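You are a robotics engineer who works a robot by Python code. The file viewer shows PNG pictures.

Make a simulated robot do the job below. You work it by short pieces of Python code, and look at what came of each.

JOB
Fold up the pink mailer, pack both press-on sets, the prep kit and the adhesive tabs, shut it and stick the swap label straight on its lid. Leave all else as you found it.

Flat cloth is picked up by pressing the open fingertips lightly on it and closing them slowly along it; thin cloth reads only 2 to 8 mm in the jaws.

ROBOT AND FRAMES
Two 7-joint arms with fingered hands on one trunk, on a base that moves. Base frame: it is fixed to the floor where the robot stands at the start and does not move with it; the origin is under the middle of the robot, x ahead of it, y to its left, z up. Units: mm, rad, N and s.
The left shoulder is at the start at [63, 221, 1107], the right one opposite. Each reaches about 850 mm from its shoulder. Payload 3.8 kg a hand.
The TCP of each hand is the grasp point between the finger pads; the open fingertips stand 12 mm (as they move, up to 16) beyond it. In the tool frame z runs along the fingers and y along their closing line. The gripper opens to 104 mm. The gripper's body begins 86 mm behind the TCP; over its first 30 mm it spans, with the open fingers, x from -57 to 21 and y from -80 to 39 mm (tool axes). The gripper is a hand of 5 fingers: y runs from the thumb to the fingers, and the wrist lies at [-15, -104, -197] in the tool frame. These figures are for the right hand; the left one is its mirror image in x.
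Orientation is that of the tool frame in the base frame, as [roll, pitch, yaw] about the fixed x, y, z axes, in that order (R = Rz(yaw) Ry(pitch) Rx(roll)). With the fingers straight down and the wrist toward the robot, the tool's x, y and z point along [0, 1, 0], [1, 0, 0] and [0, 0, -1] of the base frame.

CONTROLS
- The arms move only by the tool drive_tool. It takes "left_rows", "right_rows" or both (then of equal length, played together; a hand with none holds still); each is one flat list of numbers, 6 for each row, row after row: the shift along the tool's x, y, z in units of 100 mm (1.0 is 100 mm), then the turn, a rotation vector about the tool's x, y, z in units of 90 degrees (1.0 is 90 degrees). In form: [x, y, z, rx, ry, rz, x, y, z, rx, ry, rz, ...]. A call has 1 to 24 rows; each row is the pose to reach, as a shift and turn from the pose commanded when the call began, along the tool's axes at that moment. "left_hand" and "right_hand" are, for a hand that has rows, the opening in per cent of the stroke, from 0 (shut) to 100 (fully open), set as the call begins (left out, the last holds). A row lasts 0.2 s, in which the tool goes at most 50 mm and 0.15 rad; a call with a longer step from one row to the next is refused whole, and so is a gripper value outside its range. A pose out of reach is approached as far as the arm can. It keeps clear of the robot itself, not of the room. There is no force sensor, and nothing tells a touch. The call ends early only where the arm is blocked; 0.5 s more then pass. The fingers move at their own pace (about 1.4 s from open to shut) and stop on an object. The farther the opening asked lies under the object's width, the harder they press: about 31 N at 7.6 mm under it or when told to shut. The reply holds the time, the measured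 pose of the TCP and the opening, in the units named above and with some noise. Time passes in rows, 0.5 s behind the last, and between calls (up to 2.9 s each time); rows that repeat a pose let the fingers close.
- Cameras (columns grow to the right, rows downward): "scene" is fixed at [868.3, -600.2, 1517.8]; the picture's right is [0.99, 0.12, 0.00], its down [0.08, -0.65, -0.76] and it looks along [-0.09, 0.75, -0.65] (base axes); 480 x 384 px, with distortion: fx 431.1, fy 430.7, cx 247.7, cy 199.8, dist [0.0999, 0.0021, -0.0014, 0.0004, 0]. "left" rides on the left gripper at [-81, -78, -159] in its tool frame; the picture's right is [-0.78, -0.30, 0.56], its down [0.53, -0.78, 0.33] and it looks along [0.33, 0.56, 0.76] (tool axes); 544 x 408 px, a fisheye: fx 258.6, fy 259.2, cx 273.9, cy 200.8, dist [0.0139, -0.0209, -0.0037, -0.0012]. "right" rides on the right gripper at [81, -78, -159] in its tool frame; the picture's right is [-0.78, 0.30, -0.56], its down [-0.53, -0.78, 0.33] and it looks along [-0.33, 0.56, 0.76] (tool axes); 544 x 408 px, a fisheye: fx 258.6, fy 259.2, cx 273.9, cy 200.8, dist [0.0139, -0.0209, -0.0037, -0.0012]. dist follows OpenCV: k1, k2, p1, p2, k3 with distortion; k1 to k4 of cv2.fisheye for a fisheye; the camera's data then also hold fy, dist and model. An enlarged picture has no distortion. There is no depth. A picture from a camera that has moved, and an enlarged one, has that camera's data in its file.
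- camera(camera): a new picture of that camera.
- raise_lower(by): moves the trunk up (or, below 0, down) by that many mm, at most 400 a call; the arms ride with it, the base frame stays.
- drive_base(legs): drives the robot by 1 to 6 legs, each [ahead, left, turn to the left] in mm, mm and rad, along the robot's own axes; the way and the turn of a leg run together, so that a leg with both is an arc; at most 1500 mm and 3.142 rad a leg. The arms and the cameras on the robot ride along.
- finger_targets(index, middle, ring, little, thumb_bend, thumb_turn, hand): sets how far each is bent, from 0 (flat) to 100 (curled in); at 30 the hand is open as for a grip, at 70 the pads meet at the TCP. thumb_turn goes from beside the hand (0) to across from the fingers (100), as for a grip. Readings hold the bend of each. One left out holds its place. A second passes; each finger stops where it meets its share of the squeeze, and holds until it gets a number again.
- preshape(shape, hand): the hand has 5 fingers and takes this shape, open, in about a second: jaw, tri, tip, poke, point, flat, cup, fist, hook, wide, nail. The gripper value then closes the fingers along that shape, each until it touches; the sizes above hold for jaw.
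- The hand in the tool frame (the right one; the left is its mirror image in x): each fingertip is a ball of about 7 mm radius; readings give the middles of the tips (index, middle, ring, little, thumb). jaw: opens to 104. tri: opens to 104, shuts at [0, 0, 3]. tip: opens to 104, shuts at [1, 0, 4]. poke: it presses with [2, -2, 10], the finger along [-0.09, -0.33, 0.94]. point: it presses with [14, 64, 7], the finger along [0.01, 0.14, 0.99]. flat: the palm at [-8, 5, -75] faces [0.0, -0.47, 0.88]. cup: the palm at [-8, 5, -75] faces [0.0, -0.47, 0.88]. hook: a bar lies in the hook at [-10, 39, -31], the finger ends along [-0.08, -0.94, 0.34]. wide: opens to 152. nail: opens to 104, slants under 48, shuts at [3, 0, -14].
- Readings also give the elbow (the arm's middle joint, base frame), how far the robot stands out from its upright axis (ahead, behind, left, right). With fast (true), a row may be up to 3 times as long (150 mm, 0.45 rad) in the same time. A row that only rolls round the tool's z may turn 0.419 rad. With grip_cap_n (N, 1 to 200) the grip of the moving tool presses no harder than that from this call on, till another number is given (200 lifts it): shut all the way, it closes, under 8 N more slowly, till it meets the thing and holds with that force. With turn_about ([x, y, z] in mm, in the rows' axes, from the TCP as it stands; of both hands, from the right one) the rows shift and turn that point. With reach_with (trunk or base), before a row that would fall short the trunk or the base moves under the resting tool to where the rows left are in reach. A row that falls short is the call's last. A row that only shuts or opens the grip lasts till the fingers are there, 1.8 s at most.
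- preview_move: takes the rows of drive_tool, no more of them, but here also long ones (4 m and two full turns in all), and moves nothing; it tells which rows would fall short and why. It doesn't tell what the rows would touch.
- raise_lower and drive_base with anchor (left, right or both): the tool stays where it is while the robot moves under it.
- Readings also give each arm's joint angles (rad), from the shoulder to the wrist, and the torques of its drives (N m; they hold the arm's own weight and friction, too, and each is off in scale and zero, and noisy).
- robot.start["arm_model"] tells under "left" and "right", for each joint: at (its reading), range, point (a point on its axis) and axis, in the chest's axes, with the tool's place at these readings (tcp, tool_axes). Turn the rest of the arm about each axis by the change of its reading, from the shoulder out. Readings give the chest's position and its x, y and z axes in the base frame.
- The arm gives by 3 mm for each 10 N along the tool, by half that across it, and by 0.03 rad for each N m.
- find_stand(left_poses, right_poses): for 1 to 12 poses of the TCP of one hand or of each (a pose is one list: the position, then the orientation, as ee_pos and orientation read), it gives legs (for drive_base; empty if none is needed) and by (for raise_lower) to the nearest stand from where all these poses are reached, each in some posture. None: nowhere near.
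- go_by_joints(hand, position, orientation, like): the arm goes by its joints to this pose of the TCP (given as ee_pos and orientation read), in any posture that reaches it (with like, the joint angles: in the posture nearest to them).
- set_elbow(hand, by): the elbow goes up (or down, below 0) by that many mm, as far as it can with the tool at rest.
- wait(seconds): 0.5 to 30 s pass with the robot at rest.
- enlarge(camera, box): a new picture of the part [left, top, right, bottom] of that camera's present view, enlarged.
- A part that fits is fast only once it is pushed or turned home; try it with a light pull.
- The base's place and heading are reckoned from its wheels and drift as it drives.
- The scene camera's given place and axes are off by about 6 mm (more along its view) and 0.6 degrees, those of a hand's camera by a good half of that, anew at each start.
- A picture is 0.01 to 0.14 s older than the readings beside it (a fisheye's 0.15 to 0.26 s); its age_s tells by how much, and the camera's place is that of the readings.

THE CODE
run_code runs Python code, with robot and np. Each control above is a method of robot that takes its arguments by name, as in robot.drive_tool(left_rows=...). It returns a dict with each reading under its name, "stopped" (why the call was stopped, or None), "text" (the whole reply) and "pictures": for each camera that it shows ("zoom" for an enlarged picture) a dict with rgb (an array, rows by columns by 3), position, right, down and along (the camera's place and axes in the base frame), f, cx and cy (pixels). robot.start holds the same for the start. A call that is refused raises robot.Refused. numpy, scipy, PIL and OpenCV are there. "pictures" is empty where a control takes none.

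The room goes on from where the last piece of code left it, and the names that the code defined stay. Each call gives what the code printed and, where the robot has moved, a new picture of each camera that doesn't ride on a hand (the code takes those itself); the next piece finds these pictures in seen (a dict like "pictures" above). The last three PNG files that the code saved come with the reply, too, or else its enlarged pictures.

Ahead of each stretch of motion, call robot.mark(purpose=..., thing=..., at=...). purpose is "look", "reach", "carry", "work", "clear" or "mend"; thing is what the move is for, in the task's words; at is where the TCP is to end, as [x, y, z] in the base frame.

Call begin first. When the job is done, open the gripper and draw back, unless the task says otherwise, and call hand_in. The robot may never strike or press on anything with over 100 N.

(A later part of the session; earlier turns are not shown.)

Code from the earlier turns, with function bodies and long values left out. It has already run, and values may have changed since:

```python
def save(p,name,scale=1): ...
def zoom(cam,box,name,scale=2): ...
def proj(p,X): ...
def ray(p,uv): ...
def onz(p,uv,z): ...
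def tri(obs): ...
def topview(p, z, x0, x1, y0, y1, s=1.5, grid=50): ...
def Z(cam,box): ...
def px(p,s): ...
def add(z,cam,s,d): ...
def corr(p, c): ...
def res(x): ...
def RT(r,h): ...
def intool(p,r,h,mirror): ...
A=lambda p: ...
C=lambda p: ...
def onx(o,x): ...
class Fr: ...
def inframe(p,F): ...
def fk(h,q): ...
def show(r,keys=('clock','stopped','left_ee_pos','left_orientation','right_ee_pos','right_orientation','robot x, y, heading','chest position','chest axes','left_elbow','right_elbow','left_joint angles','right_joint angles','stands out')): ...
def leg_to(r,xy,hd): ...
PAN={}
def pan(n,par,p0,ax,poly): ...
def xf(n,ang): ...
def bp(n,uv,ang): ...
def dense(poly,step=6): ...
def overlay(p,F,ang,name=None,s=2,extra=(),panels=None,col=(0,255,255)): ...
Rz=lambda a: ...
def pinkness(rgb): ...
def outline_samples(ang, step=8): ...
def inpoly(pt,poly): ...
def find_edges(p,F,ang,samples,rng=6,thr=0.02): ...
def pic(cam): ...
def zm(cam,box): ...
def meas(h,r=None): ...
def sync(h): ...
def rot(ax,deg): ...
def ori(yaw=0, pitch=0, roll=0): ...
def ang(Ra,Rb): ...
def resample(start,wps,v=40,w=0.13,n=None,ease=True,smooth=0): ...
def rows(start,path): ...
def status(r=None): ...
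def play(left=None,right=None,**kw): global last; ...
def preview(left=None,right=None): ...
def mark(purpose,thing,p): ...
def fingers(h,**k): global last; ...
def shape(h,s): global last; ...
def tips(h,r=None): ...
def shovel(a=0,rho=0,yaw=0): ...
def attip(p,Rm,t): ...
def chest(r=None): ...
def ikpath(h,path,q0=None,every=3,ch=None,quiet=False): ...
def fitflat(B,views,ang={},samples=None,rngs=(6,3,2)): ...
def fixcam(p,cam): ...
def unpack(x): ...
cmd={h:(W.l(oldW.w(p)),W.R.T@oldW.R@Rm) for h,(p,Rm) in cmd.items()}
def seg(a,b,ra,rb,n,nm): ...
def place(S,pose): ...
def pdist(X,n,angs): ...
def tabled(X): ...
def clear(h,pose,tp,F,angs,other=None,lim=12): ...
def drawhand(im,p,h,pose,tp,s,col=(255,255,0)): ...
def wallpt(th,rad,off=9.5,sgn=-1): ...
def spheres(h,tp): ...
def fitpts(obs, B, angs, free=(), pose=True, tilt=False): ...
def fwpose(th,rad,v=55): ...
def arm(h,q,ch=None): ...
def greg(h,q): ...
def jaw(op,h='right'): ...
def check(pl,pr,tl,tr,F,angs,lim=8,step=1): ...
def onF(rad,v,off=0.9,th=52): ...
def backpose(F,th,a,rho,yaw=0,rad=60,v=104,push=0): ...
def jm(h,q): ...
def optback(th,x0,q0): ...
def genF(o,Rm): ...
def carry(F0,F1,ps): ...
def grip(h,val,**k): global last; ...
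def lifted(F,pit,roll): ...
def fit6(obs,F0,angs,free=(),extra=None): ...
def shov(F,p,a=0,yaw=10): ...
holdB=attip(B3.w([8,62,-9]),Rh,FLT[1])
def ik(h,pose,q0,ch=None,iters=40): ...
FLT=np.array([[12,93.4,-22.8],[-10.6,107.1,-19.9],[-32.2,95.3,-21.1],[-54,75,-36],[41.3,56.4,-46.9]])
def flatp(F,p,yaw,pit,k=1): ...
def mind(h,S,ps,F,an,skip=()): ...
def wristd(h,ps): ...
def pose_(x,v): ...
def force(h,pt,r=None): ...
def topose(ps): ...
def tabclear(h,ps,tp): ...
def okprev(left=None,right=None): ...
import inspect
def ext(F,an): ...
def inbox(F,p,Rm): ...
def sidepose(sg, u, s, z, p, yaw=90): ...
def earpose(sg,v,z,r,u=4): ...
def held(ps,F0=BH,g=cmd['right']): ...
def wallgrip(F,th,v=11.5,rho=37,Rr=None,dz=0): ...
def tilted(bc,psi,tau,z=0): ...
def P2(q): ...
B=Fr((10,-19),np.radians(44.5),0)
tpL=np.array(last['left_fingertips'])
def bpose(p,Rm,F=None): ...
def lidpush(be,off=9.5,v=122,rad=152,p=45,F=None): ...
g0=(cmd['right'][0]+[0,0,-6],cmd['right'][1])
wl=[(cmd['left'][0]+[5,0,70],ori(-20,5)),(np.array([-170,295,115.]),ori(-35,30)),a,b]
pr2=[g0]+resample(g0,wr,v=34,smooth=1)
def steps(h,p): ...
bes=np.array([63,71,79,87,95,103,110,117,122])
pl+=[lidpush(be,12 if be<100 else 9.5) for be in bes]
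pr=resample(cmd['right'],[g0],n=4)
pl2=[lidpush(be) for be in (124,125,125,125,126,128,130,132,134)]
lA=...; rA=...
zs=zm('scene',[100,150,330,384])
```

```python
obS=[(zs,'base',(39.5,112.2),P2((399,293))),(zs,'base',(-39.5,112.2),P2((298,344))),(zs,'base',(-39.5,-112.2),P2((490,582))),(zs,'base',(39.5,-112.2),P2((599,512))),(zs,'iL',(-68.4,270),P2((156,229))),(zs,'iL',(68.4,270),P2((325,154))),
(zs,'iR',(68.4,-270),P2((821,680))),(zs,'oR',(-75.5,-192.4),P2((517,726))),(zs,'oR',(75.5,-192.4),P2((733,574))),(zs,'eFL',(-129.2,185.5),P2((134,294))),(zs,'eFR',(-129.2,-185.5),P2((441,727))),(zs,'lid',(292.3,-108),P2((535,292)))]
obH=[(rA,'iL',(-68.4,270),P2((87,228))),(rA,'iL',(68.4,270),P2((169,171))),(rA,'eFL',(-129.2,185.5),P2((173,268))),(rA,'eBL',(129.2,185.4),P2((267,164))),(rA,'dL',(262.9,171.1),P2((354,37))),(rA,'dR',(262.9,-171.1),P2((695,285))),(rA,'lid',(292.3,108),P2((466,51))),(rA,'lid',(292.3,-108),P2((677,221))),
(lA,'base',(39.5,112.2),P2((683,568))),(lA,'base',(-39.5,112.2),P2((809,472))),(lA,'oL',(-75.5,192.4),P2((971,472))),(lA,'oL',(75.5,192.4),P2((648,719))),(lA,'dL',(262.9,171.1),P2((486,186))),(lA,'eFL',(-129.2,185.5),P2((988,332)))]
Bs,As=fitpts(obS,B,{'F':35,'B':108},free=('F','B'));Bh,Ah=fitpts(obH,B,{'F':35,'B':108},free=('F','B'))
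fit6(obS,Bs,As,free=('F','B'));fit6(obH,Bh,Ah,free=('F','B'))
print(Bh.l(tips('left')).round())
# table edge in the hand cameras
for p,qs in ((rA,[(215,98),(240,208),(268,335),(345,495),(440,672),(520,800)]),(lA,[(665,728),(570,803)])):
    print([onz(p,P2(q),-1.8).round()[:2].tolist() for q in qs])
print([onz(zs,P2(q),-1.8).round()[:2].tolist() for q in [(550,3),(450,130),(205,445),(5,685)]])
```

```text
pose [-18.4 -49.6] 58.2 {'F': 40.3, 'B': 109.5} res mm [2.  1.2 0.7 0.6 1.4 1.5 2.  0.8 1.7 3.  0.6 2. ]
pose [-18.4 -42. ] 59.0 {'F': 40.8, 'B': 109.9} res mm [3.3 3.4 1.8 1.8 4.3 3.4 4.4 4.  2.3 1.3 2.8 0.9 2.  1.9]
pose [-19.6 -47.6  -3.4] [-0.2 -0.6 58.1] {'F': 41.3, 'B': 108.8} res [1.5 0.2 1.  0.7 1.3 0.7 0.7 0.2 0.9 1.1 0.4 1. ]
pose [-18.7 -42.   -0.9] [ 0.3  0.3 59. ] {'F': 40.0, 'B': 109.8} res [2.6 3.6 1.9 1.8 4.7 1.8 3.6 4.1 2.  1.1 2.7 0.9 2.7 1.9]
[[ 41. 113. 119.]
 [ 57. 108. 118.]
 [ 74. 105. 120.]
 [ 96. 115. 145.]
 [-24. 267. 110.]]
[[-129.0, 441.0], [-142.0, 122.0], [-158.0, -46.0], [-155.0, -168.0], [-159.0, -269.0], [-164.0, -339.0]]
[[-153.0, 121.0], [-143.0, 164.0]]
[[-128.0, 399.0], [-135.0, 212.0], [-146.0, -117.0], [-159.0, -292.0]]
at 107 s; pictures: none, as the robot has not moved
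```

```python
B=Fr((-18.4,-42),np.radians(59),0);AN={'F':40,'B':110}
print(FLT);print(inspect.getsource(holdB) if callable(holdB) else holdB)
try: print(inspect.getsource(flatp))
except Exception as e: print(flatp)
cp,cR=chest();SH={'left':cp+cR@[40,221,0],'right':cp+cR@[40,-221,0]};print(SH)
SFL=spheres('right',FLT);SJ0=spheres('right',jaw(0))
res_=[]
for nm,S_,tp_,ti in (('flat',SFL,FLT,1),('jaw',SJ0,jaw(0),4)):
  for yaw in (-40,-30,-20,-10,0):
    for pit in ((5,15,25) if nm=='flat' else (25,35,45)):
      for (u,v) in ((-58,-215),(-55,-235),(-55,-255),(-35,-250)):
        ps=bpose(*attip([u,v,8],ori(yaw,pit),tp_[ti]));m=99
        for be in (130,145,155,162,168):
            d=mind('right',S_,ps,B,{'F':40,'B':be},skip=[k for k in PAN if k not in ('lid','T','dR','eBR')]);d.pop('table');m=min(m,min(d.values()))
        e=mind('right',S_,ps,B,AN,skip=[k for k in PAN if k not in ('F','eFR')]);e.pop('table')
        res_.append((nm,yaw,pit,u,v,round(m),round(min(e.values())),round(wristd('right',ps))))
for r_ in sorted([r_ for r_ in res_ if r_[5]>=6 and r_[6]>0],key=lambda r_:r_[7])[:16]: print(r_)
for yw in (-90,-110):
    pl=[]
    for be in np.linspace(115,168,10):
        t=wallpt(be,152,11.3,1);t[1]=122;k=(be-110)/58;pl.append(bpose(*attip(t,ori(-90+(yw+90)*k,45-15*k),tpL[0])))
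    print(yw,okprev(left=pl),wristd('left',pl[-1]),pl[-1][0])
```

```text
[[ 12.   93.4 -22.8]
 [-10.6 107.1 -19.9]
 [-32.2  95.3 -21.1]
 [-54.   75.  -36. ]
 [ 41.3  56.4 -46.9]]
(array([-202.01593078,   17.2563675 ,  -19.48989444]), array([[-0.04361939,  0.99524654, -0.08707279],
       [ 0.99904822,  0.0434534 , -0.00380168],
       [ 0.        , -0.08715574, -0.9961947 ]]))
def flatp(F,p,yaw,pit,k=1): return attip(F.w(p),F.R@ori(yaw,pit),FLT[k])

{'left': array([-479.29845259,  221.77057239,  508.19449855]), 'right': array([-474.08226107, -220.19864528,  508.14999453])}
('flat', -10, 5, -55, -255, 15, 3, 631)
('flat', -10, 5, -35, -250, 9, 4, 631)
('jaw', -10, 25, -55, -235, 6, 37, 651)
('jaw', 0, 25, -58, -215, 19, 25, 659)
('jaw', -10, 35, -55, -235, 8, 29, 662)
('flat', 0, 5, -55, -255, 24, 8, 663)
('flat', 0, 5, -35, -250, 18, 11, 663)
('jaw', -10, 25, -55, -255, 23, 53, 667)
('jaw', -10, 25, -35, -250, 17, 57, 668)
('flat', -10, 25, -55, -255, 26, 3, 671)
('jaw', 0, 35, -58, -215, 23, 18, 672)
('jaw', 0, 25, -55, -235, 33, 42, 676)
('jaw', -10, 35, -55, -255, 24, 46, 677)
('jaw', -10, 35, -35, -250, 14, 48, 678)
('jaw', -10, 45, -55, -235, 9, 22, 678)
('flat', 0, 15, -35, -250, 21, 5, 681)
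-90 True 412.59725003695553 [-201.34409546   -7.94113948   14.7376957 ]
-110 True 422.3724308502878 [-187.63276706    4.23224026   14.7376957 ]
at 107 s; pictures: scene
```

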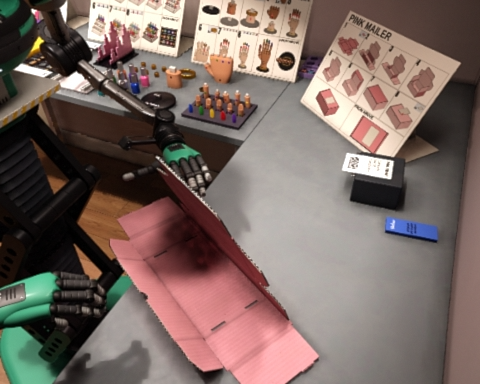

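```python
def holdR(z): return bpose(*attip([-54,-244,z],ori(-7,20),jaw(0)[4]))
for be in (110,130,145,155,162,169): print(be,clear('right',holdR(6),jaw(0),B,{'F':40,'B':be},None,25))
hv=holdR(8+120+16);print(wristd('right',hv))
wr=[(np.array([-20,-262,135.]),ori(47,26)),hv];pr=resample(cmd['right'],wr,v=42,smooth=1);print(len(pr),steps('right',pr))
check(None,pr,tpL,lambda i: jaw(max(0,60-12*i)),B,AN,lim=30)
if okprev(right=pr):
    mark('mend','pink mailer (hold the right flap)',holdR(3)[0]);play(right=pr,right_hand=0)
    last=robot.raise_lower(by=-120,anchor='left');print(last['text'][:300]);status();sync('right')
    cp,cR=chest();SH={'left':cp+cR@[40,221,0],'right':cp+cR@[40,-221,0]};print(SH,B.l(tips('right')).round(1))
    sc=pic('scene');rA=pic('right');overlay(sc,B,AN,'sc.png',2.4);overlay(rA,B,AN,'r.png',2)
```

```text
110 iR/thumb:-2 table/thumb:-1 iR/index:3 iR/middle:3 table/index:4 table/middle:4 iR/ring:7 table/ring:9 table/little:21 iR/little:22
130 iR/thumb:-2 table/thumb:-1 iR/index:3 iR/middle:3 table/index:4 table/middle:4 iR/ring:7 table/ring:9 table/little:21 iR/little:22
145 iR/thumb:-2 table/thumb:-1 iR/index:3 iR/middle:3 table/index:4 table/middle:4 iR/ring:7 table/ring:9 table/little:21 iR/little:22
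155 iR/thumb:-2 table/thumb:-1 iR/index:3 iR/middle:3 table/index:4 table/middle:4 iR/ring:7 table/ring:9 table/little:21 iR/little:22 T/cam:24
162 iR/thumb:-2 table/thumb:-1 iR/index:3 iR/middle:3 table/index:4 table/middle:4 iR/ring:7 table/ring:9 table/little:21 iR/little:22
169 iR/thumb:-2 table/thumb:-1 iR/index:3 iR/middle:3 table/index:4 table/middle:4 iR/ring:7 table/ring:9 table/little:21 iR/little:22
603.2295526586935
9 (np.float64(40.4), np.float64(0.028))
0 L dL/index:1 lid/index:1 dL/middle:16 lid/middle:16 | R 
1 L dL/index:1 lid/index:1 dL/middle:16 lid/middle:16 | R 
2 L dL/index:1 lid/index:1 dL/middle:16 lid/middle:16 | R 
3 L dL/index:1 lid/index:1 dL/middle:16 lid/middle:16 | R 
4 L dL/index:1 lid/index:1 dL/middle:16 lid/middle:16 | R 
5 L dL/index:1 lid/index:1 dL/middle:16 lid/middle:16 | R 
6 L dL/index:1 lid/index:1 dL/middle:16 lid/middle:16 | R 
7 L dL/index:1 lid/index:1 dL/middle:16 lid/middle:16 | R 
8 L dL/index:1 lid/index:1 dL/middle:16 lid/middle:16 | R 
clock: 111.8
left_ee_pos: [639.2, 110.4, 881.2]
left_orientation: [2.349, -0.004, 0.555]
left_opening: 152.2
left_shape: fingers
left_bend: [31.0, 30.0, 30.0, 16.0, 15.0, 3.0]
left_fingertips: [[-6.1, 59.8, 2.6], [10.9, 59.2, 3.8], [28.1, 59.9, 1.4], [46.9, 66.8, -26.1], [-107.7, -40.1, -86.2]]
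left
left pos [-120.    86.8   78.8] err [-2.6 -0.8  2.1] roterr [-0.1 -0.5  0.3] open 152.2 q [-0.4   0.84 -0.24  2.3   1.7  -0.15 -1.17]
right pos [ 164.2 -208.9   32.6] err [-2.700e+00 -1.000e-01 -1.169e+02] roterr [ 0.1  0.2 -0. ] open 0.1 q [ 0.79  0.43 -0.28  0.99  1.37 -1.06 -1.13]
t 111.8 stopped None
{'left': array([-455.95592442,  221.54441373,  381.50563676]), 'right': array([-450.73486668, -220.42474828,  381.52525271])} [[ -46.  -234.7   30.8]
 [ -51.3 -253.    31.2]
 [ -48.6 -270.8   33.1]
 [ -52.5 -284.7   46. ]
 [ -38.8 -244.2   40.6]]
at 112 s; pictures: scene, sc.png, r.png
```

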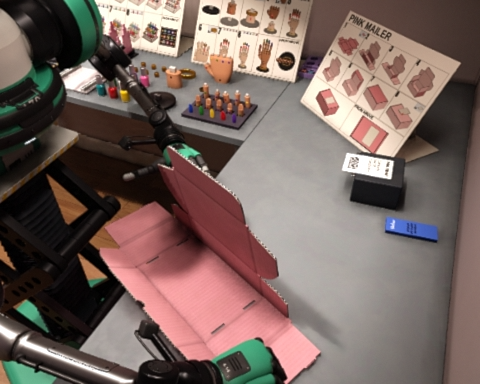

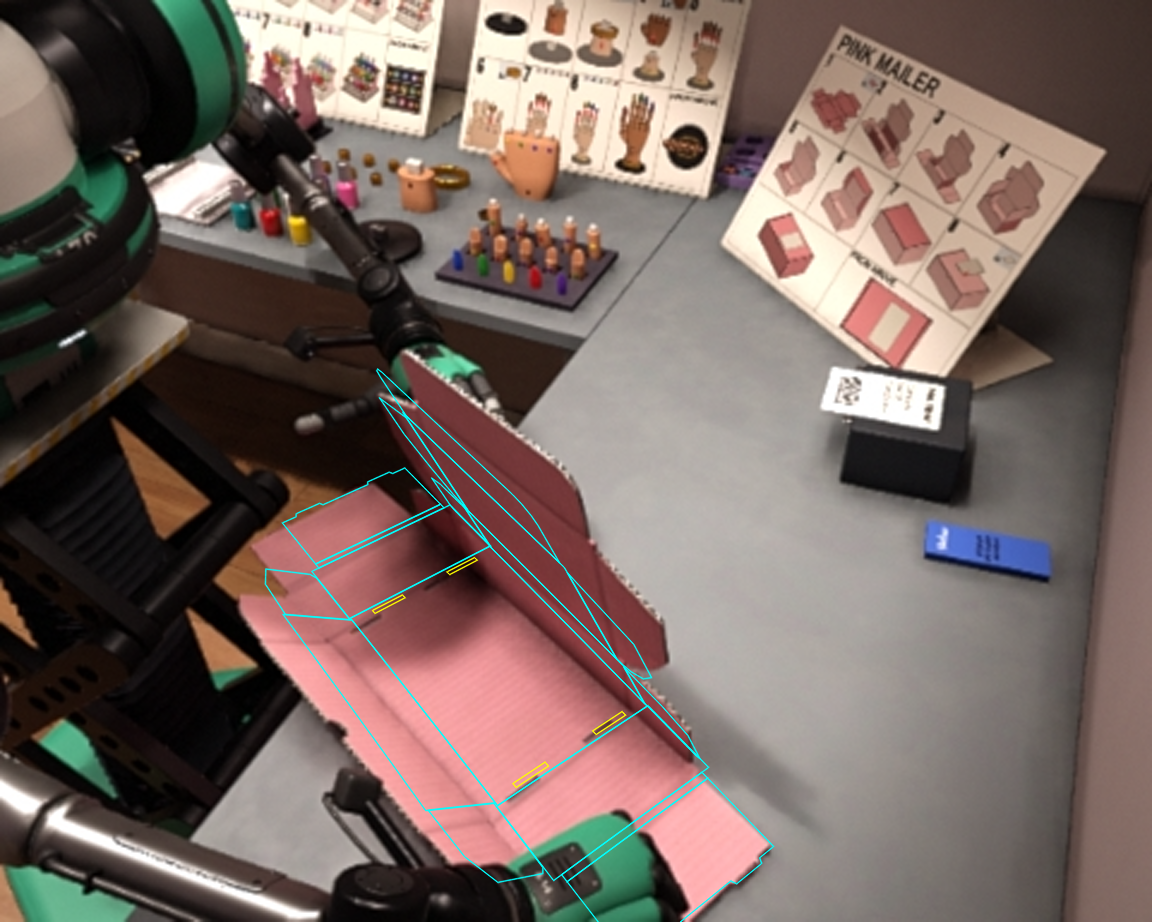

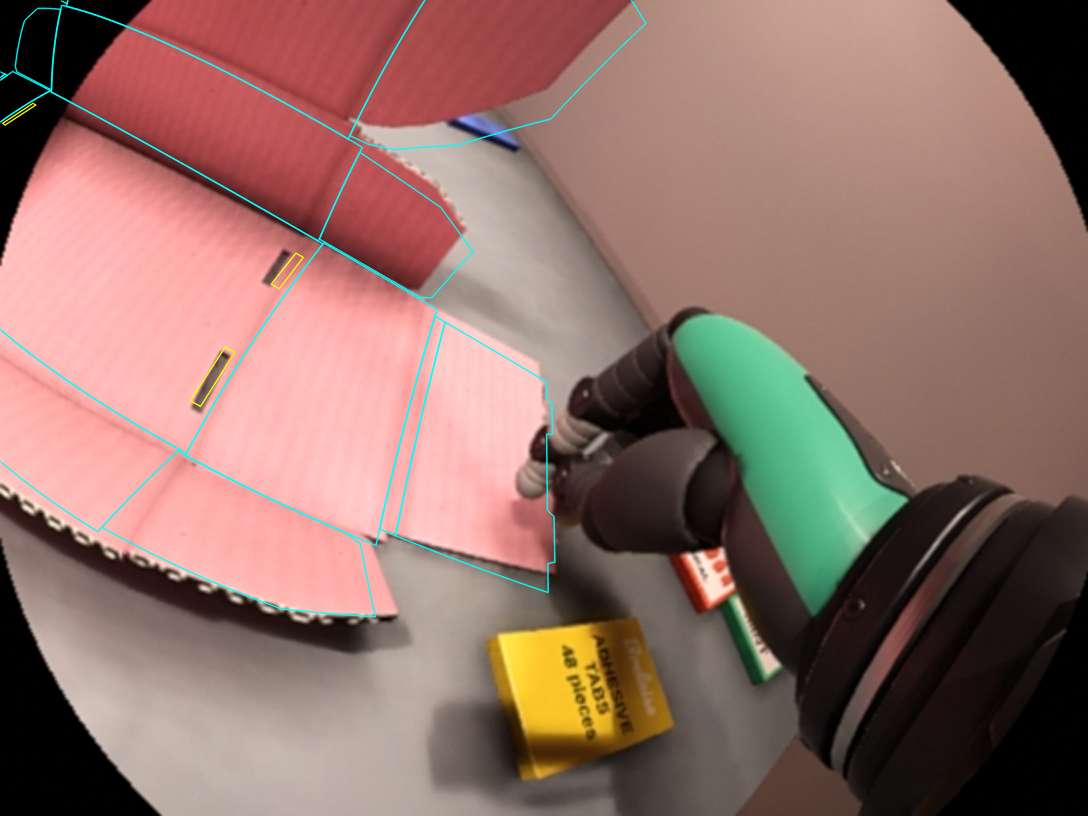

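```python
obH=[(rA,'base',(39.5,-112.2),P2((277,268))),(rA,'base',(-39.5,-112.2),P2((212,381))),(rA,'iR',(68.4,-270),P2((539,362))),(rA,'iR',(-68.4,-270),P2((553,573))),(rA,'oR',(-75.5,-192.4),P2((384,543))),(rA,'eFR',(-129.2,-185.5),P2((397,615))),(rA,'eBR',(129.2,-185.4),P2((466,229))),(rA,'dR',(211.1,-171.4),P2((548,88)))]
lA=pic('left');Bh,Ah=fitpts(obH,B,AN,free=('F','B'));overlay(lA,Bh,Ah,'l.png',2);overlay(sc,Bh,Ah,'sc.png',2.4)
print(Bh.l(tips('right')).round(1),last['right_fingertips'],last['right_bend'],Bh.l(tips('left')).round(1))
print([onz(rA,P2(q),12).round() for q in [(497,634),(634,619),(673,727),(535,779)]])
```

```text
pose [-25.4 -50.6] 63.4 {'F': 38.7, 'B': 100.2} res mm [0.5 0.2 2.7 0.4 1.6 0.5 0.2 0.3]
[[ -53.  -232.8   30.8]
 [ -59.7 -250.7   31.2]
 [ -58.3 -268.7   33.1]
 [ -63.3 -282.2   46. ]
 [ -46.5 -242.9   40.6]] [[8.1, 1.3, 2.4], [-10.7, -1.4, 1.0], [-28.1, 3.9, 0.8], [-42.3, 6.2, -12.1], [-0.4, 12.5, -4.0]] [72.0, 73.0, 71.0, 71.0, 75.0, 100.0] [[ 60.6 106.6 119.6]
 [ 76.6 100.7 118.3]
 [ 93.2  96.4 120.6]
 [115.7 104.4 144.9]
 [  7.  265.4 110.3]]
[array([ 134., -250.,   12.]), array([ 208., -266.,   12.]), array([ 198., -318.,   12.]), array([ 122., -302.,   12.])]
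at 112 s; pictures: l.png, sc.png
```

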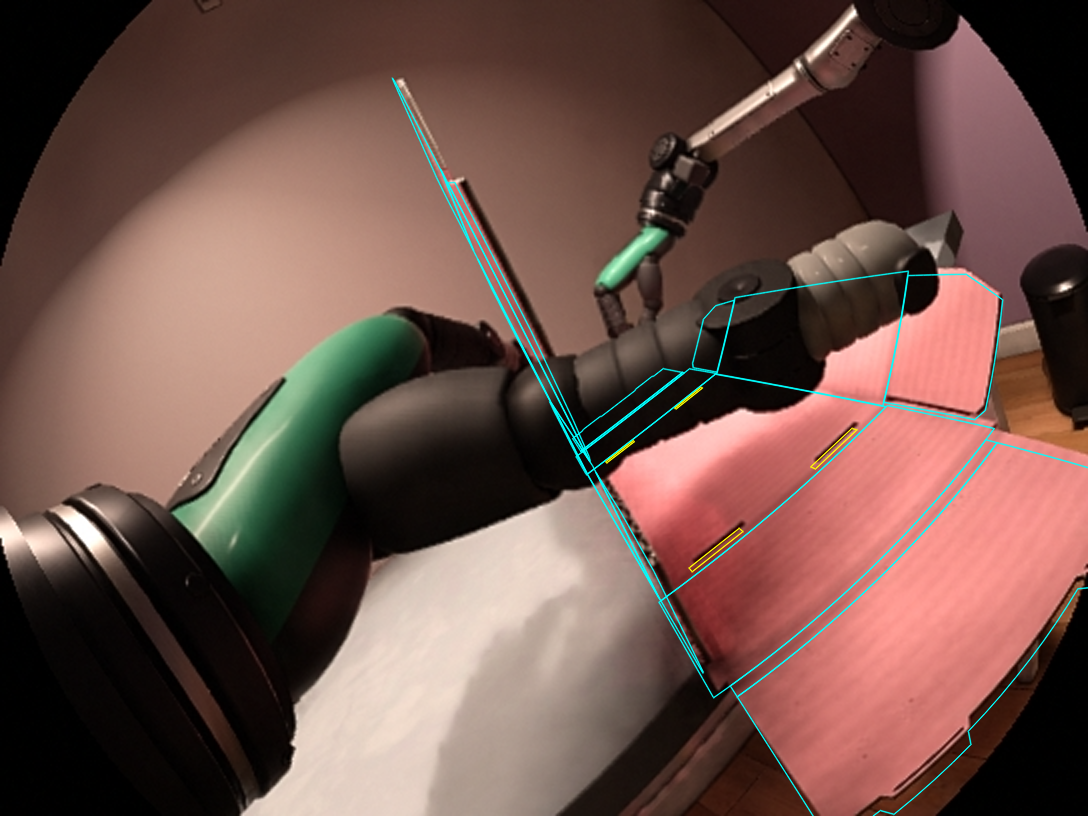

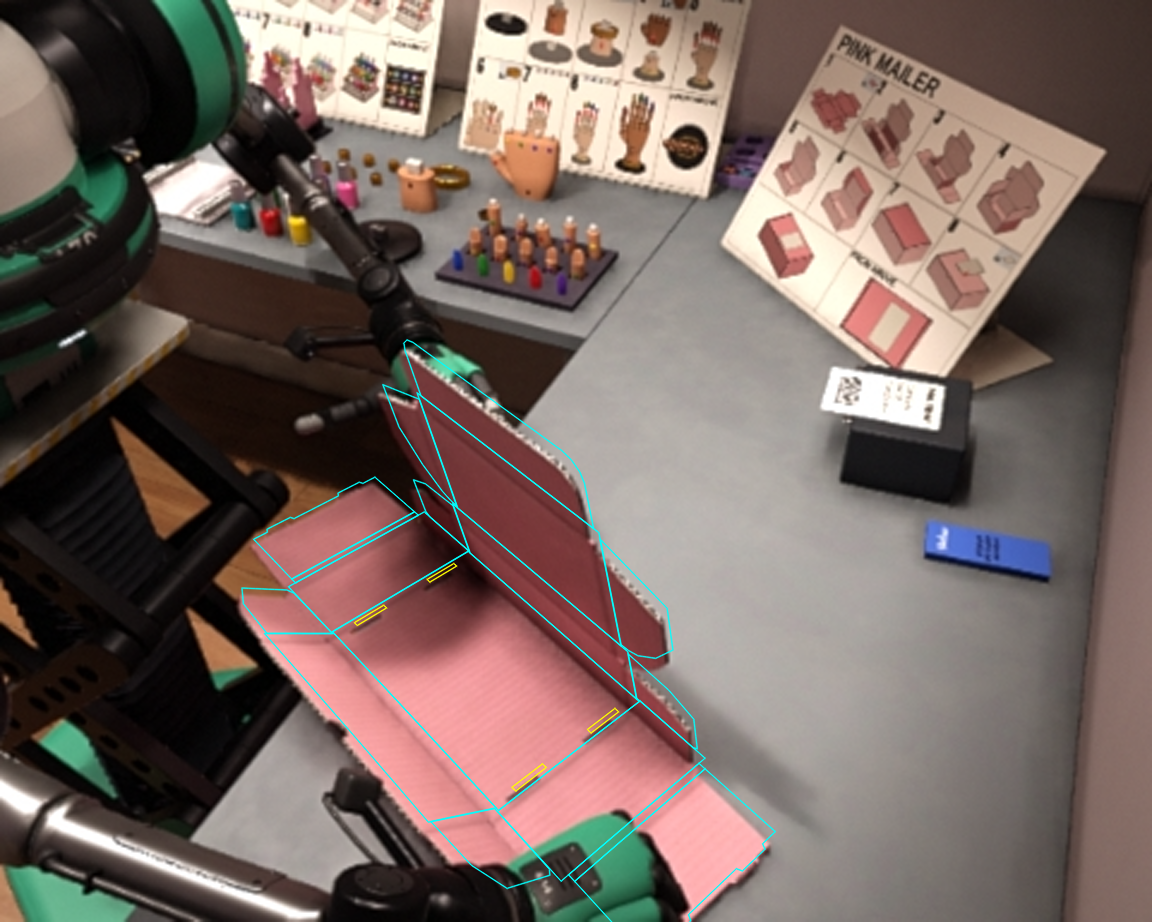

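```python
B=Bh;AN=Ah;tpR=np.array(last['right_fingertips'])
p,Rm=cmd['right'];pr=[(p+B.R@d,Rm) for d in ([7,3,-7],[14,6,-16],[16,7,-24],[16,7,-29],[16,7,-32])]
for be in (130,145,155,162,169): print(be,clear('right',pr[2],tpR,B,{'F':40,'B':be},None,25))
def lp2(be):
    k=np.clip((be-100)/68,0,1);t=wallpt(be,122+28*min(1,2*k),10,1);t[1]=107+12*k;return bpose(*attip(t,ori(-104-8*k,45-12*k),tpL[0]))
print(lp2(100)[0],cmd['left'][0],np.degrees(ang(lp2(100)[1],cmd['left'][1])))
bes=[104,111,119,127,135,143,150,157,163,167,169];pl=[lp2(be) for be in bes]
check(pl,[pr[-1]],tpL,tpR,B,lambda i:{'F':38,'B':bes[i]},lim=6,step=2);print(steps('left',pl),[tabclear('left',p,tpL) for p in pl[-2:]])
if okprev(right=pr) and okprev(left=pl):
    mark('mend','pink mailer (hold the right flap)',pr[-1][0]);play(right=pr);status();print(B.l(tips('right')).round(1),last['right_bend'],force('right',cmd['right'][0]))
```

```text
130 iR/index:-1 iR/middle:0 table/index:1 table/middle:1 iR/ring:2 table/ring:3 iR/thumb:8 table/thumb:10 iR/little:15 table/little:16 sR/index:20
145 iR/index:-1 iR/middle:0 table/index:1 table/middle:1 iR/ring:2 table/ring:3 T/cam:6 iR/thumb:8 table/thumb:10 iR/little:15 table/little:16 sR/index:20
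155 iR/index:-1 iR/middle:0 table/index:1 table/middle:1 iR/ring:2 table/ring:3 T/cam:8 iR/thumb:8 table/thumb:10 iR/little:15 table/little:16 sR/index:20
162 iR/index:-1 iR/middle:0 table/index:1 table/middle:1 iR/ring:2 table/ring:3 iR/thumb:8 table/thumb:10 iR/little:15 table/little:16 sR/index:20
169 iR/index:-1 iR/middle:0 table/index:1 table/middle:1 iR/ring:2 table/ring:3 iR/thumb:8 table/thumb:10 iR/little:15 table/little:16 sR/index:20
[-121.25161402   87.12726836   81.36580908] [-117.41808873   87.60648997   76.67207068] 4.892882628859705
0 L dL/index:1 lid/index:1 | R iR/index:-8 iR/middle:-8 table/index:-7 table/middle:-7 iR/ring:-6 table/ring:-5 iR/thumb:0 table/thumb:2
2 L dL/index:1 lid/index:1 | R iR/index:-8 iR/middle:-8 table/index:-7 table/middle:-7 iR/ring:-6 table/ring:-5 iR/thumb:0 table/thumb:2
4 L dL/index:1 lid/index:2 | R iR/index:-8 iR/middle:-8 table/index:-7 table/middle:-7 iR/ring:-6 table/ring:-5 iR/thumb:0 table/thumb:2
6 L dL/index:1 lid/index:4 | R iR/index:-8 iR/middle:-8 table/index:-7 table/middle:-7 iR/ring:-6 T/cam:-5 table/ring:-5 iR/thumb:0 table/thumb:2
8 L dL/index:1 dL/middle:4 lid/middle:4 lid/index:5 | R iR/index:-8 iR/middle:-8 table/index:-7 table/middle:-7 iR/ring:-6 table/ring:-5 iR/thumb:0 table/thumb:2
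10 L dL/index:1 dL/middle:2 lid/middle:3 lid/index:6 | R iR/index:-8 iR/middle:-8 table/index:-7 table/middle:-7 iR/ring:-6 table/ring:-5 iR/thumb:0 table/thumb:2
(np.float64(20.5), np.float64(0.078)) [(36, 300), (31, 300)]
left pos [-121.6   87.5   79.4] err [-4.2 -0.1  2.7] roterr [-0.2 -0.4  0.1] open 152.3 q [-0.4   0.84 -0.24  2.3   1.7  -0.16 -1.17]
right pos [ 166.9 -190.2   11. ] err [ 1.8  1.2 10.4] roterr [ 0.3 -0.5 -0.2] open 0.1 q [ 0.79  0.38 -0.29  0.92  1.37 -1.01 -1.19]
t 113.2 stopped None
[[ -35.5 -227.3    9. ]
 [ -45.4 -242.7   10.5]
 [ -40.5 -262.7   11.7]
 [ -45.7 -276.1   24.6]
 [ -28.6 -235.2   19.4]] [72.0, 74.0, 71.0, 71.0, 75.0, 100.0] (array([  4.8,   0.5, -16.9]), array([-1.26,  0.74, -0.52,  1.42, -0.18,  0.12,  0.07]))
at 113 s; pictures: scene
```

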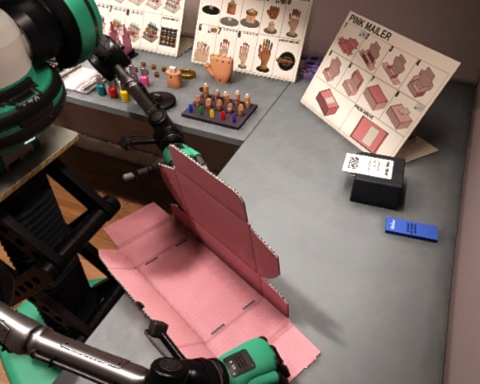

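```python
p,Rm=cmd['right'];c=p+Rm@tpR[:3].mean(0)
def yawed(a): return (c+rot('z',a)@(p-c),rot('z',a)@Rm)
pr=[yawed(a) for a in (2,5,8,10)]
print([clear('right',(pr[-1][0]+[0,0,9],pr[-1][1]),tpR,B,{'F':40,'B':be},None,40).count('T/cam') for be in (140,145,150,155)],[round(mind('right',spheres('right',tpR),(pr[-1][0]+[0,0,9],pr[-1][1]),B,{'F':40,'B':be})['T']) for be in (135,140,145,150,155,160)])
pl2=pl+[pl[-1]]*2
if okprev(pl2,pr):
    mark('mend','pink mailer (back wall crease)',pl[-1][0]);play(left=pl2,right=pr);status();print(force('right',cmd['right'][0]))
    sc=pic('scene');rA=pic('right');lA=pic('left');AN={'F':38,'B':168}
    overlay(sc,B,AN,'sc.png',2.4);overlay(rA,B,AN,'r.png',2);overlay(lA,B,AN,'l.png',2)
```

```text
[0, 1, 1, 1] [70, 50, 33, 23, 26, 39]
left pos [-194.4  -18.8   14. ] err [-2.4 -0.7  6.2] roterr [-0.7 -1.   0.4] open 153.2 q [ 0.19  0.92 -1.16  2.29  2.49  0.44 -2.  ]
right pos [ 166.8 -190.5   11. ] err [ 2.4  2.7 10.4] roterr [ 0.3 -0.8  0. ] open 0.1 q [ 0.96  0.33 -0.29  0.62  1.44 -1.17 -1.46]
t 116.0 stopped None
(array([  0.5,  -1.9, -14.1]), array([-0.92,  0.29, -0.1 ,  0.85, -0.09,  0.09,  0.09]))
at 117 s; pictures: scene, sc.png, r.png, l.png
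```

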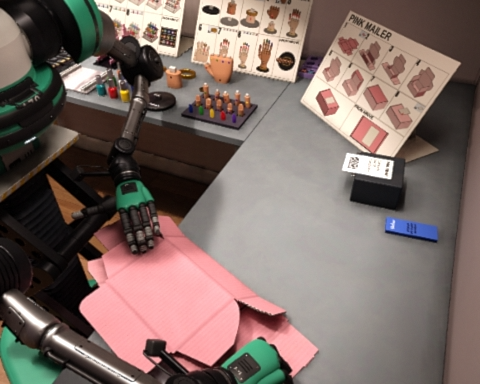

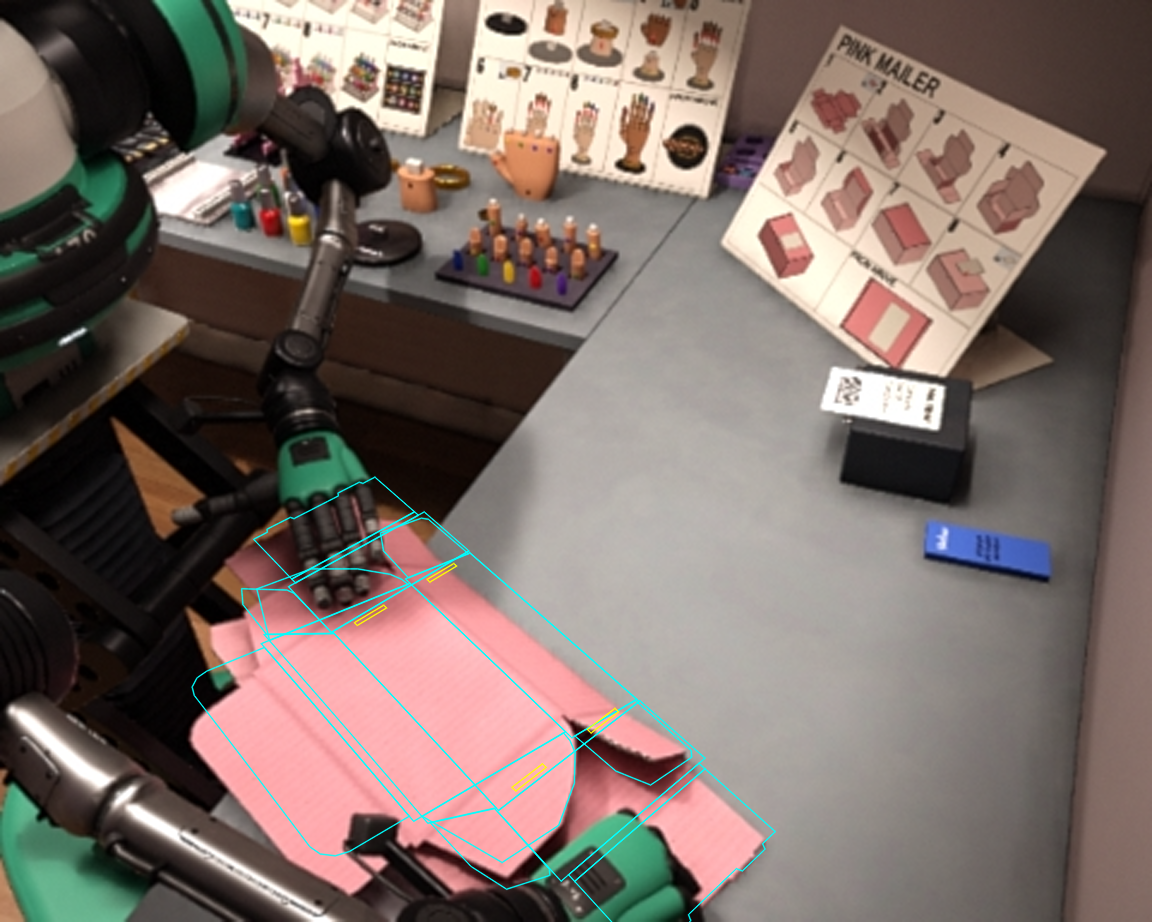

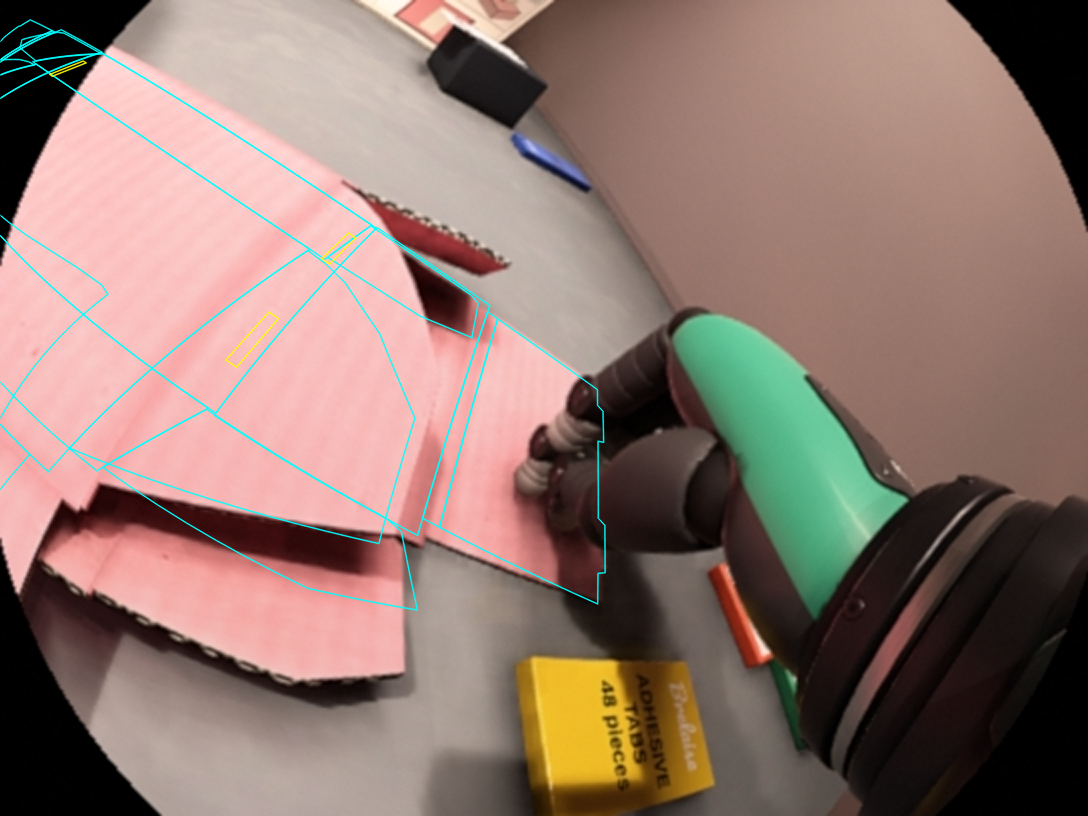

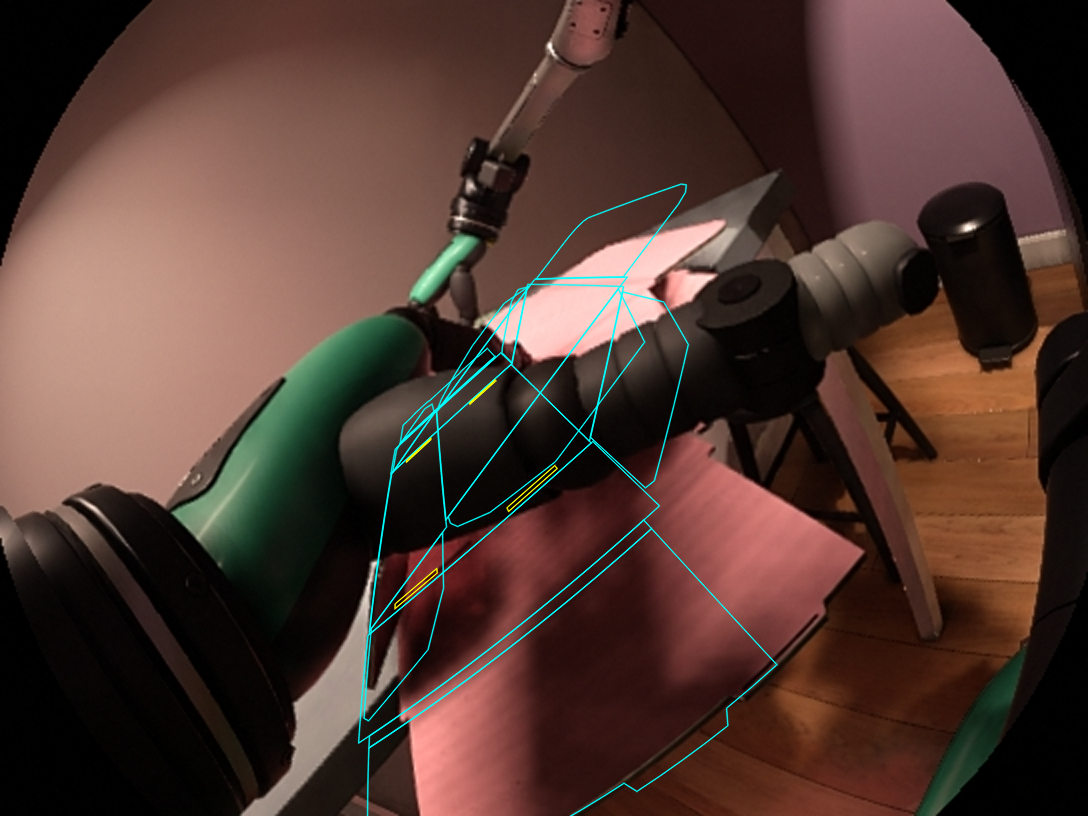

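```python
zs=zm('scene',[70,190,330,384]);save(zs,'a.png',2.4);save(rA,'r.png',2)
```

```text
at 117 s; pictures: a.png, r.png
```

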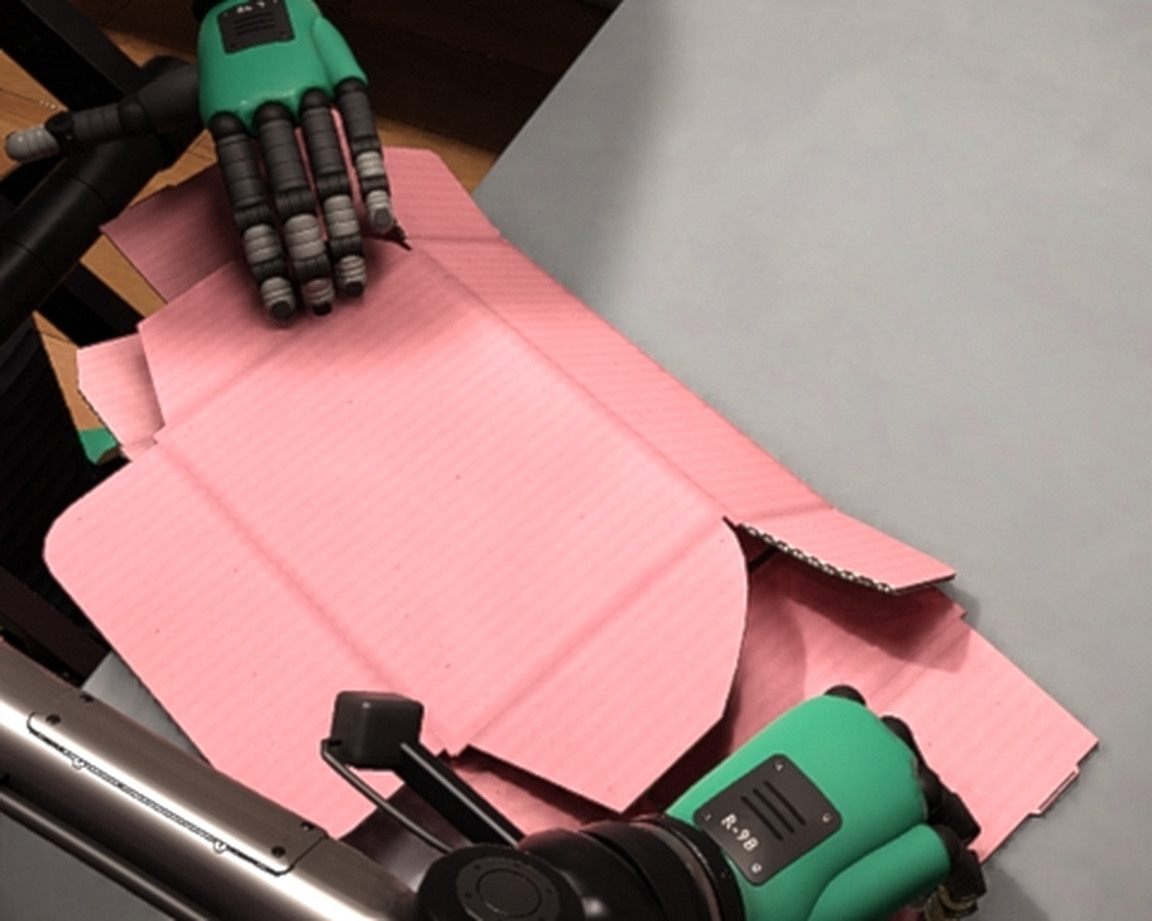

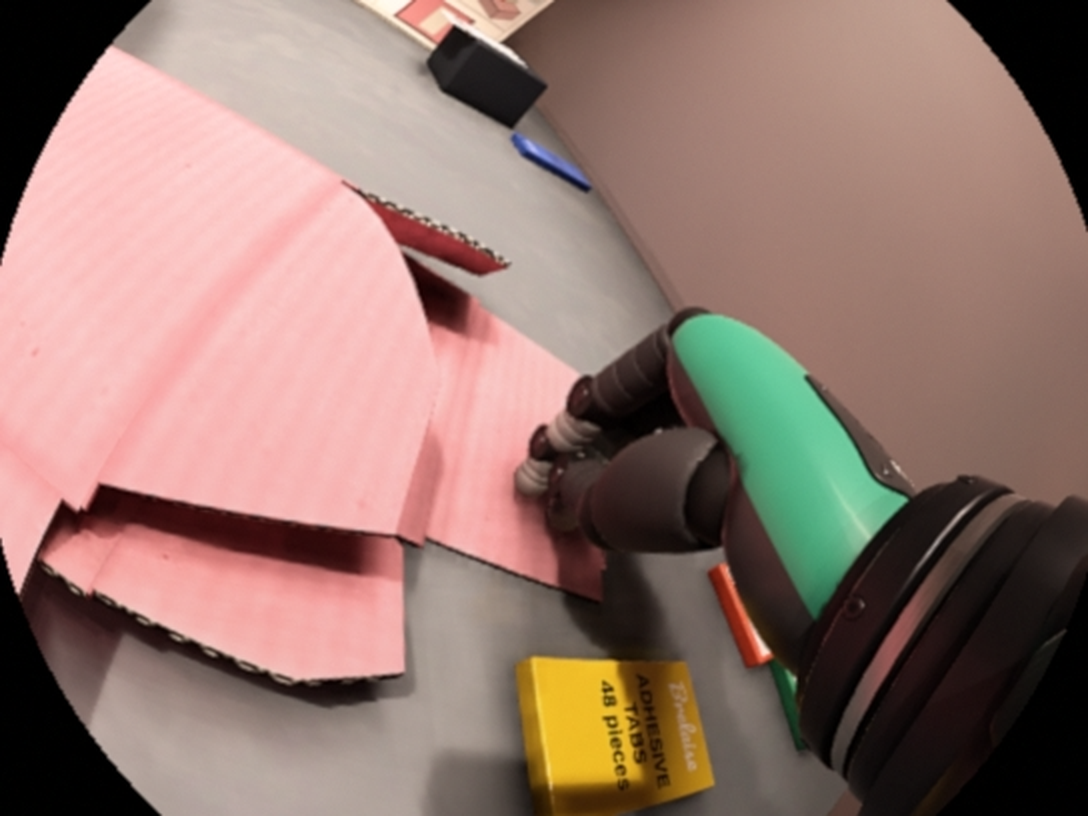

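```python
def P24(q): return px(q,2.4)
def shifted(p,d):
    q=dict(p);q['position']=p['position']+np.array(d,float);return q
SOFF=np.array([0.5,6.5,2.0])
zq=shifted(zs,SOFF)
ob=[(zq,'iL',(-68.4,270),P24((101,228))),(zq,'iR',(68.4,-270),P24((1098,741))),(zq,'oR',(75.5,-192.4),P24((966,611))),(zq,'eFL',(-129.2,185.5),P24((78,349))),(zq,'eBR',(81.8,-185.4),P24((954,573))),(zq,'eBR',(129.2,-185.4),P24((893,591))),(zq,'B',(148.3,-110),P24((727,519))),(zq,'B',(148.3,110),P24((409,246))),
(zq,'dL',(262.9,171.1),P24((137,324))),(zq,'dR',(262.9,-171.1),P24((622,811))),(zq,'lid',(292.3,108),P24((154,434))),(zq,'lid',(292.3,-108),P24((459,753))),(zq,'base',(74.5,117),P24((500,235))),
(rA,'iR',(-68.4,-270),P2((601,600))),(rA,'oR',(-75.5,-192.4),P2((422,544))),(rA,'eFR',(-129.2,-185.5),P2((404,673))),(rA,'eBR',(129.2,-185.4),P2((510,263))),(rA,'dR',(262.9,-171.1),P2((396,535))),(rA,'lid',(292.3,-108),P2((79,510))),(rA,'B',(148.3,-110),P2((344,182))),(rA,'F',(-147.5,-115.7),P2((96,594))),
(lA,'iL',(-68.4,270),P2((864,551))),(lA,'oL',(-75.5,192.4),P2((714,451)))]
Bh,Ah=fitpts(ob,B,{'F':22,'B':140,'lid':50},free=('F','B','lid'));fit6(ob,Bh,Ah,free=('F','B','lid','dL','dR'))
overlay(zq,Bh,Ah,'a.png',2.4);overlay(rA,Bh,Ah,'r.png',2);print(Bh.l(tips('left')).round(1),force('left',tips('left')[1]))
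```

```text
pose [-33.  -62.7] 66.8 {'F': 23.2, 'B': 141.9, 'lid': 45.2} res mm [ 3.8  5.9  4.5  3.1 10.5  8.2  5.7  3.4  2.5  4.6  1.5  2.2  1.1  0.3
  0.5  1.1 13.   1.3  2.8  1.6  1.3  2.2  1.8]
pose [-32.3 -63.7   1.7] [-0.4 -1.7 66.7] {'F': 26.1, 'B': 141.5, 'lid': 43.7, 'dL': 4.0, 'dR': 2.8} res [ 2.9  7.4  6.1  2.2  9.   7.5  5.9  3.9  0.2  2.9  0.4  1.5  1.8  2.4
  1.8  1.9 10.1  1.3  1.8  3.7  1.5  3.6  1.6]
[[-50.1 123.   46.1]
 [-35.  112.5  46.7]
 [-19.4 107.4  49. ]
 [  2.  109.2  73.4]
 [-86.2 285.4  62.2]] (array([-2.1, -4. , -6.9]), array([-0.63, -0.54,  0.17,  0.28,  0.13,  0.13, -0.13]))
at 117 s; pictures: a.png, r.png
```

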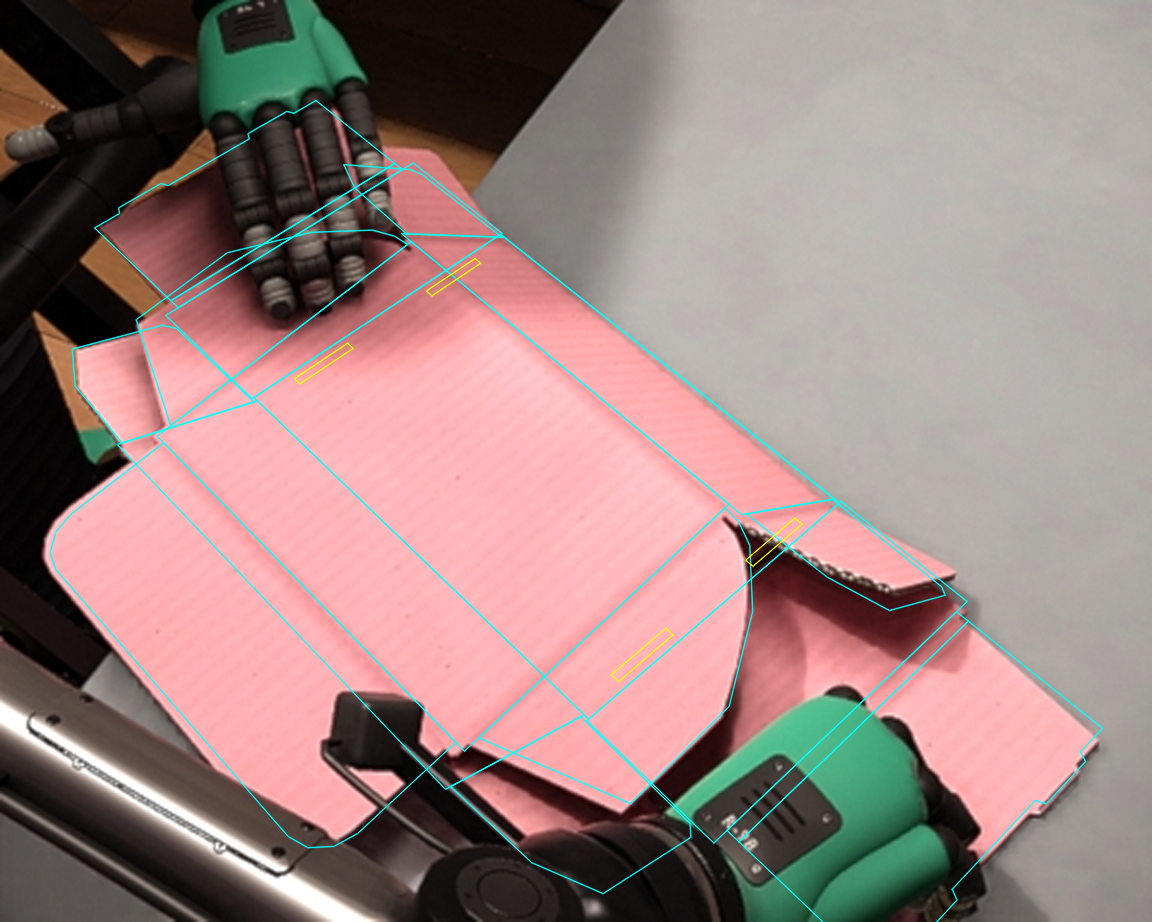

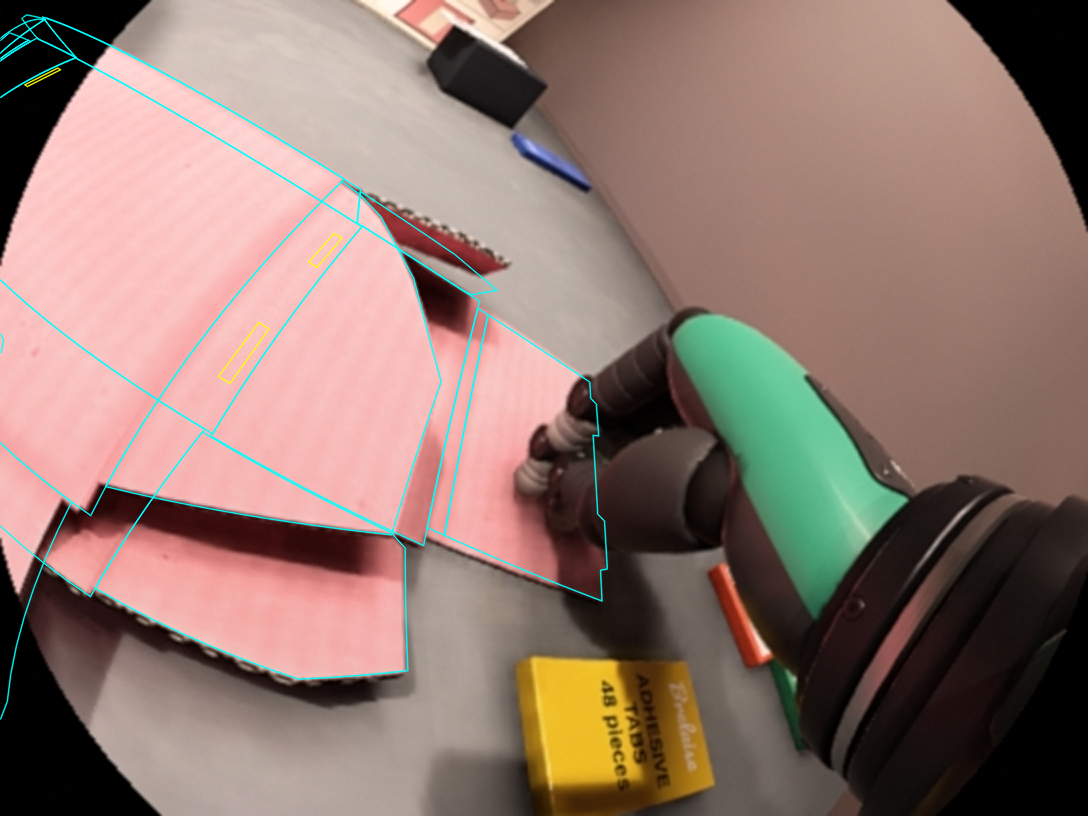

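```python
B=Fr((-32.5,-63.3),np.radians(66.7),0)
def lp3(be,rad,v,yw,p):
    t=wallpt(be,rad,10,1);t[1]=v;return bpose(*attip(t,rot('y',max(0,90-be))@ori(yw,p),tpL[0]))
wl=[lp3(152,135,123,-113,36),lp3(135,135,123,-110,40),lp3(115,135,123,-106,44),lp3(95,135,123,-102,45),lp3(80,135,125,-100,45),lp3(70,135,135,-98,45)]
pl=resample(cmd['left'],wl,v=24,w=.1,smooth=1);print(len(pl),steps('left',pl))
if okprev(left=pl):
    mark('clear','pink mailer (lid)',pl[-1][0]);play(left=pl);status()
    sc=pic('scene');rA=pic('right');lA=pic('left');AN={'F':35,'B':80,'lid':20}
    overlay(shifted(sc,SOFF),B,AN,'sc.png',2.4);overlay(rA,B,AN,'r.png',2);overlay(lA,B,AN,'l.png',2)
```

```text
12 (np.float64(21.2), np.float64(0.09))
left pos [-147.3  124.3   82.1] err [-3.  -0.1  1.1] roterr [-0.2 -0.2 -0. ] open 152.0 q [-0.4   1.3  -0.51  2.35  1.5   0.54 -0.46]
right pos [ 166.8 -190.5   11. ] err [ 2.5  2.6 10.4] roterr [ 0.3 -0.8  0. ] open 0.1 q [ 0.96  0.33 -0.29  0.62  1.44 -1.17 -1.46]
t 120.6 stopped None
at 121 s; pictures: scene, sc.png, r.png, l.png
```

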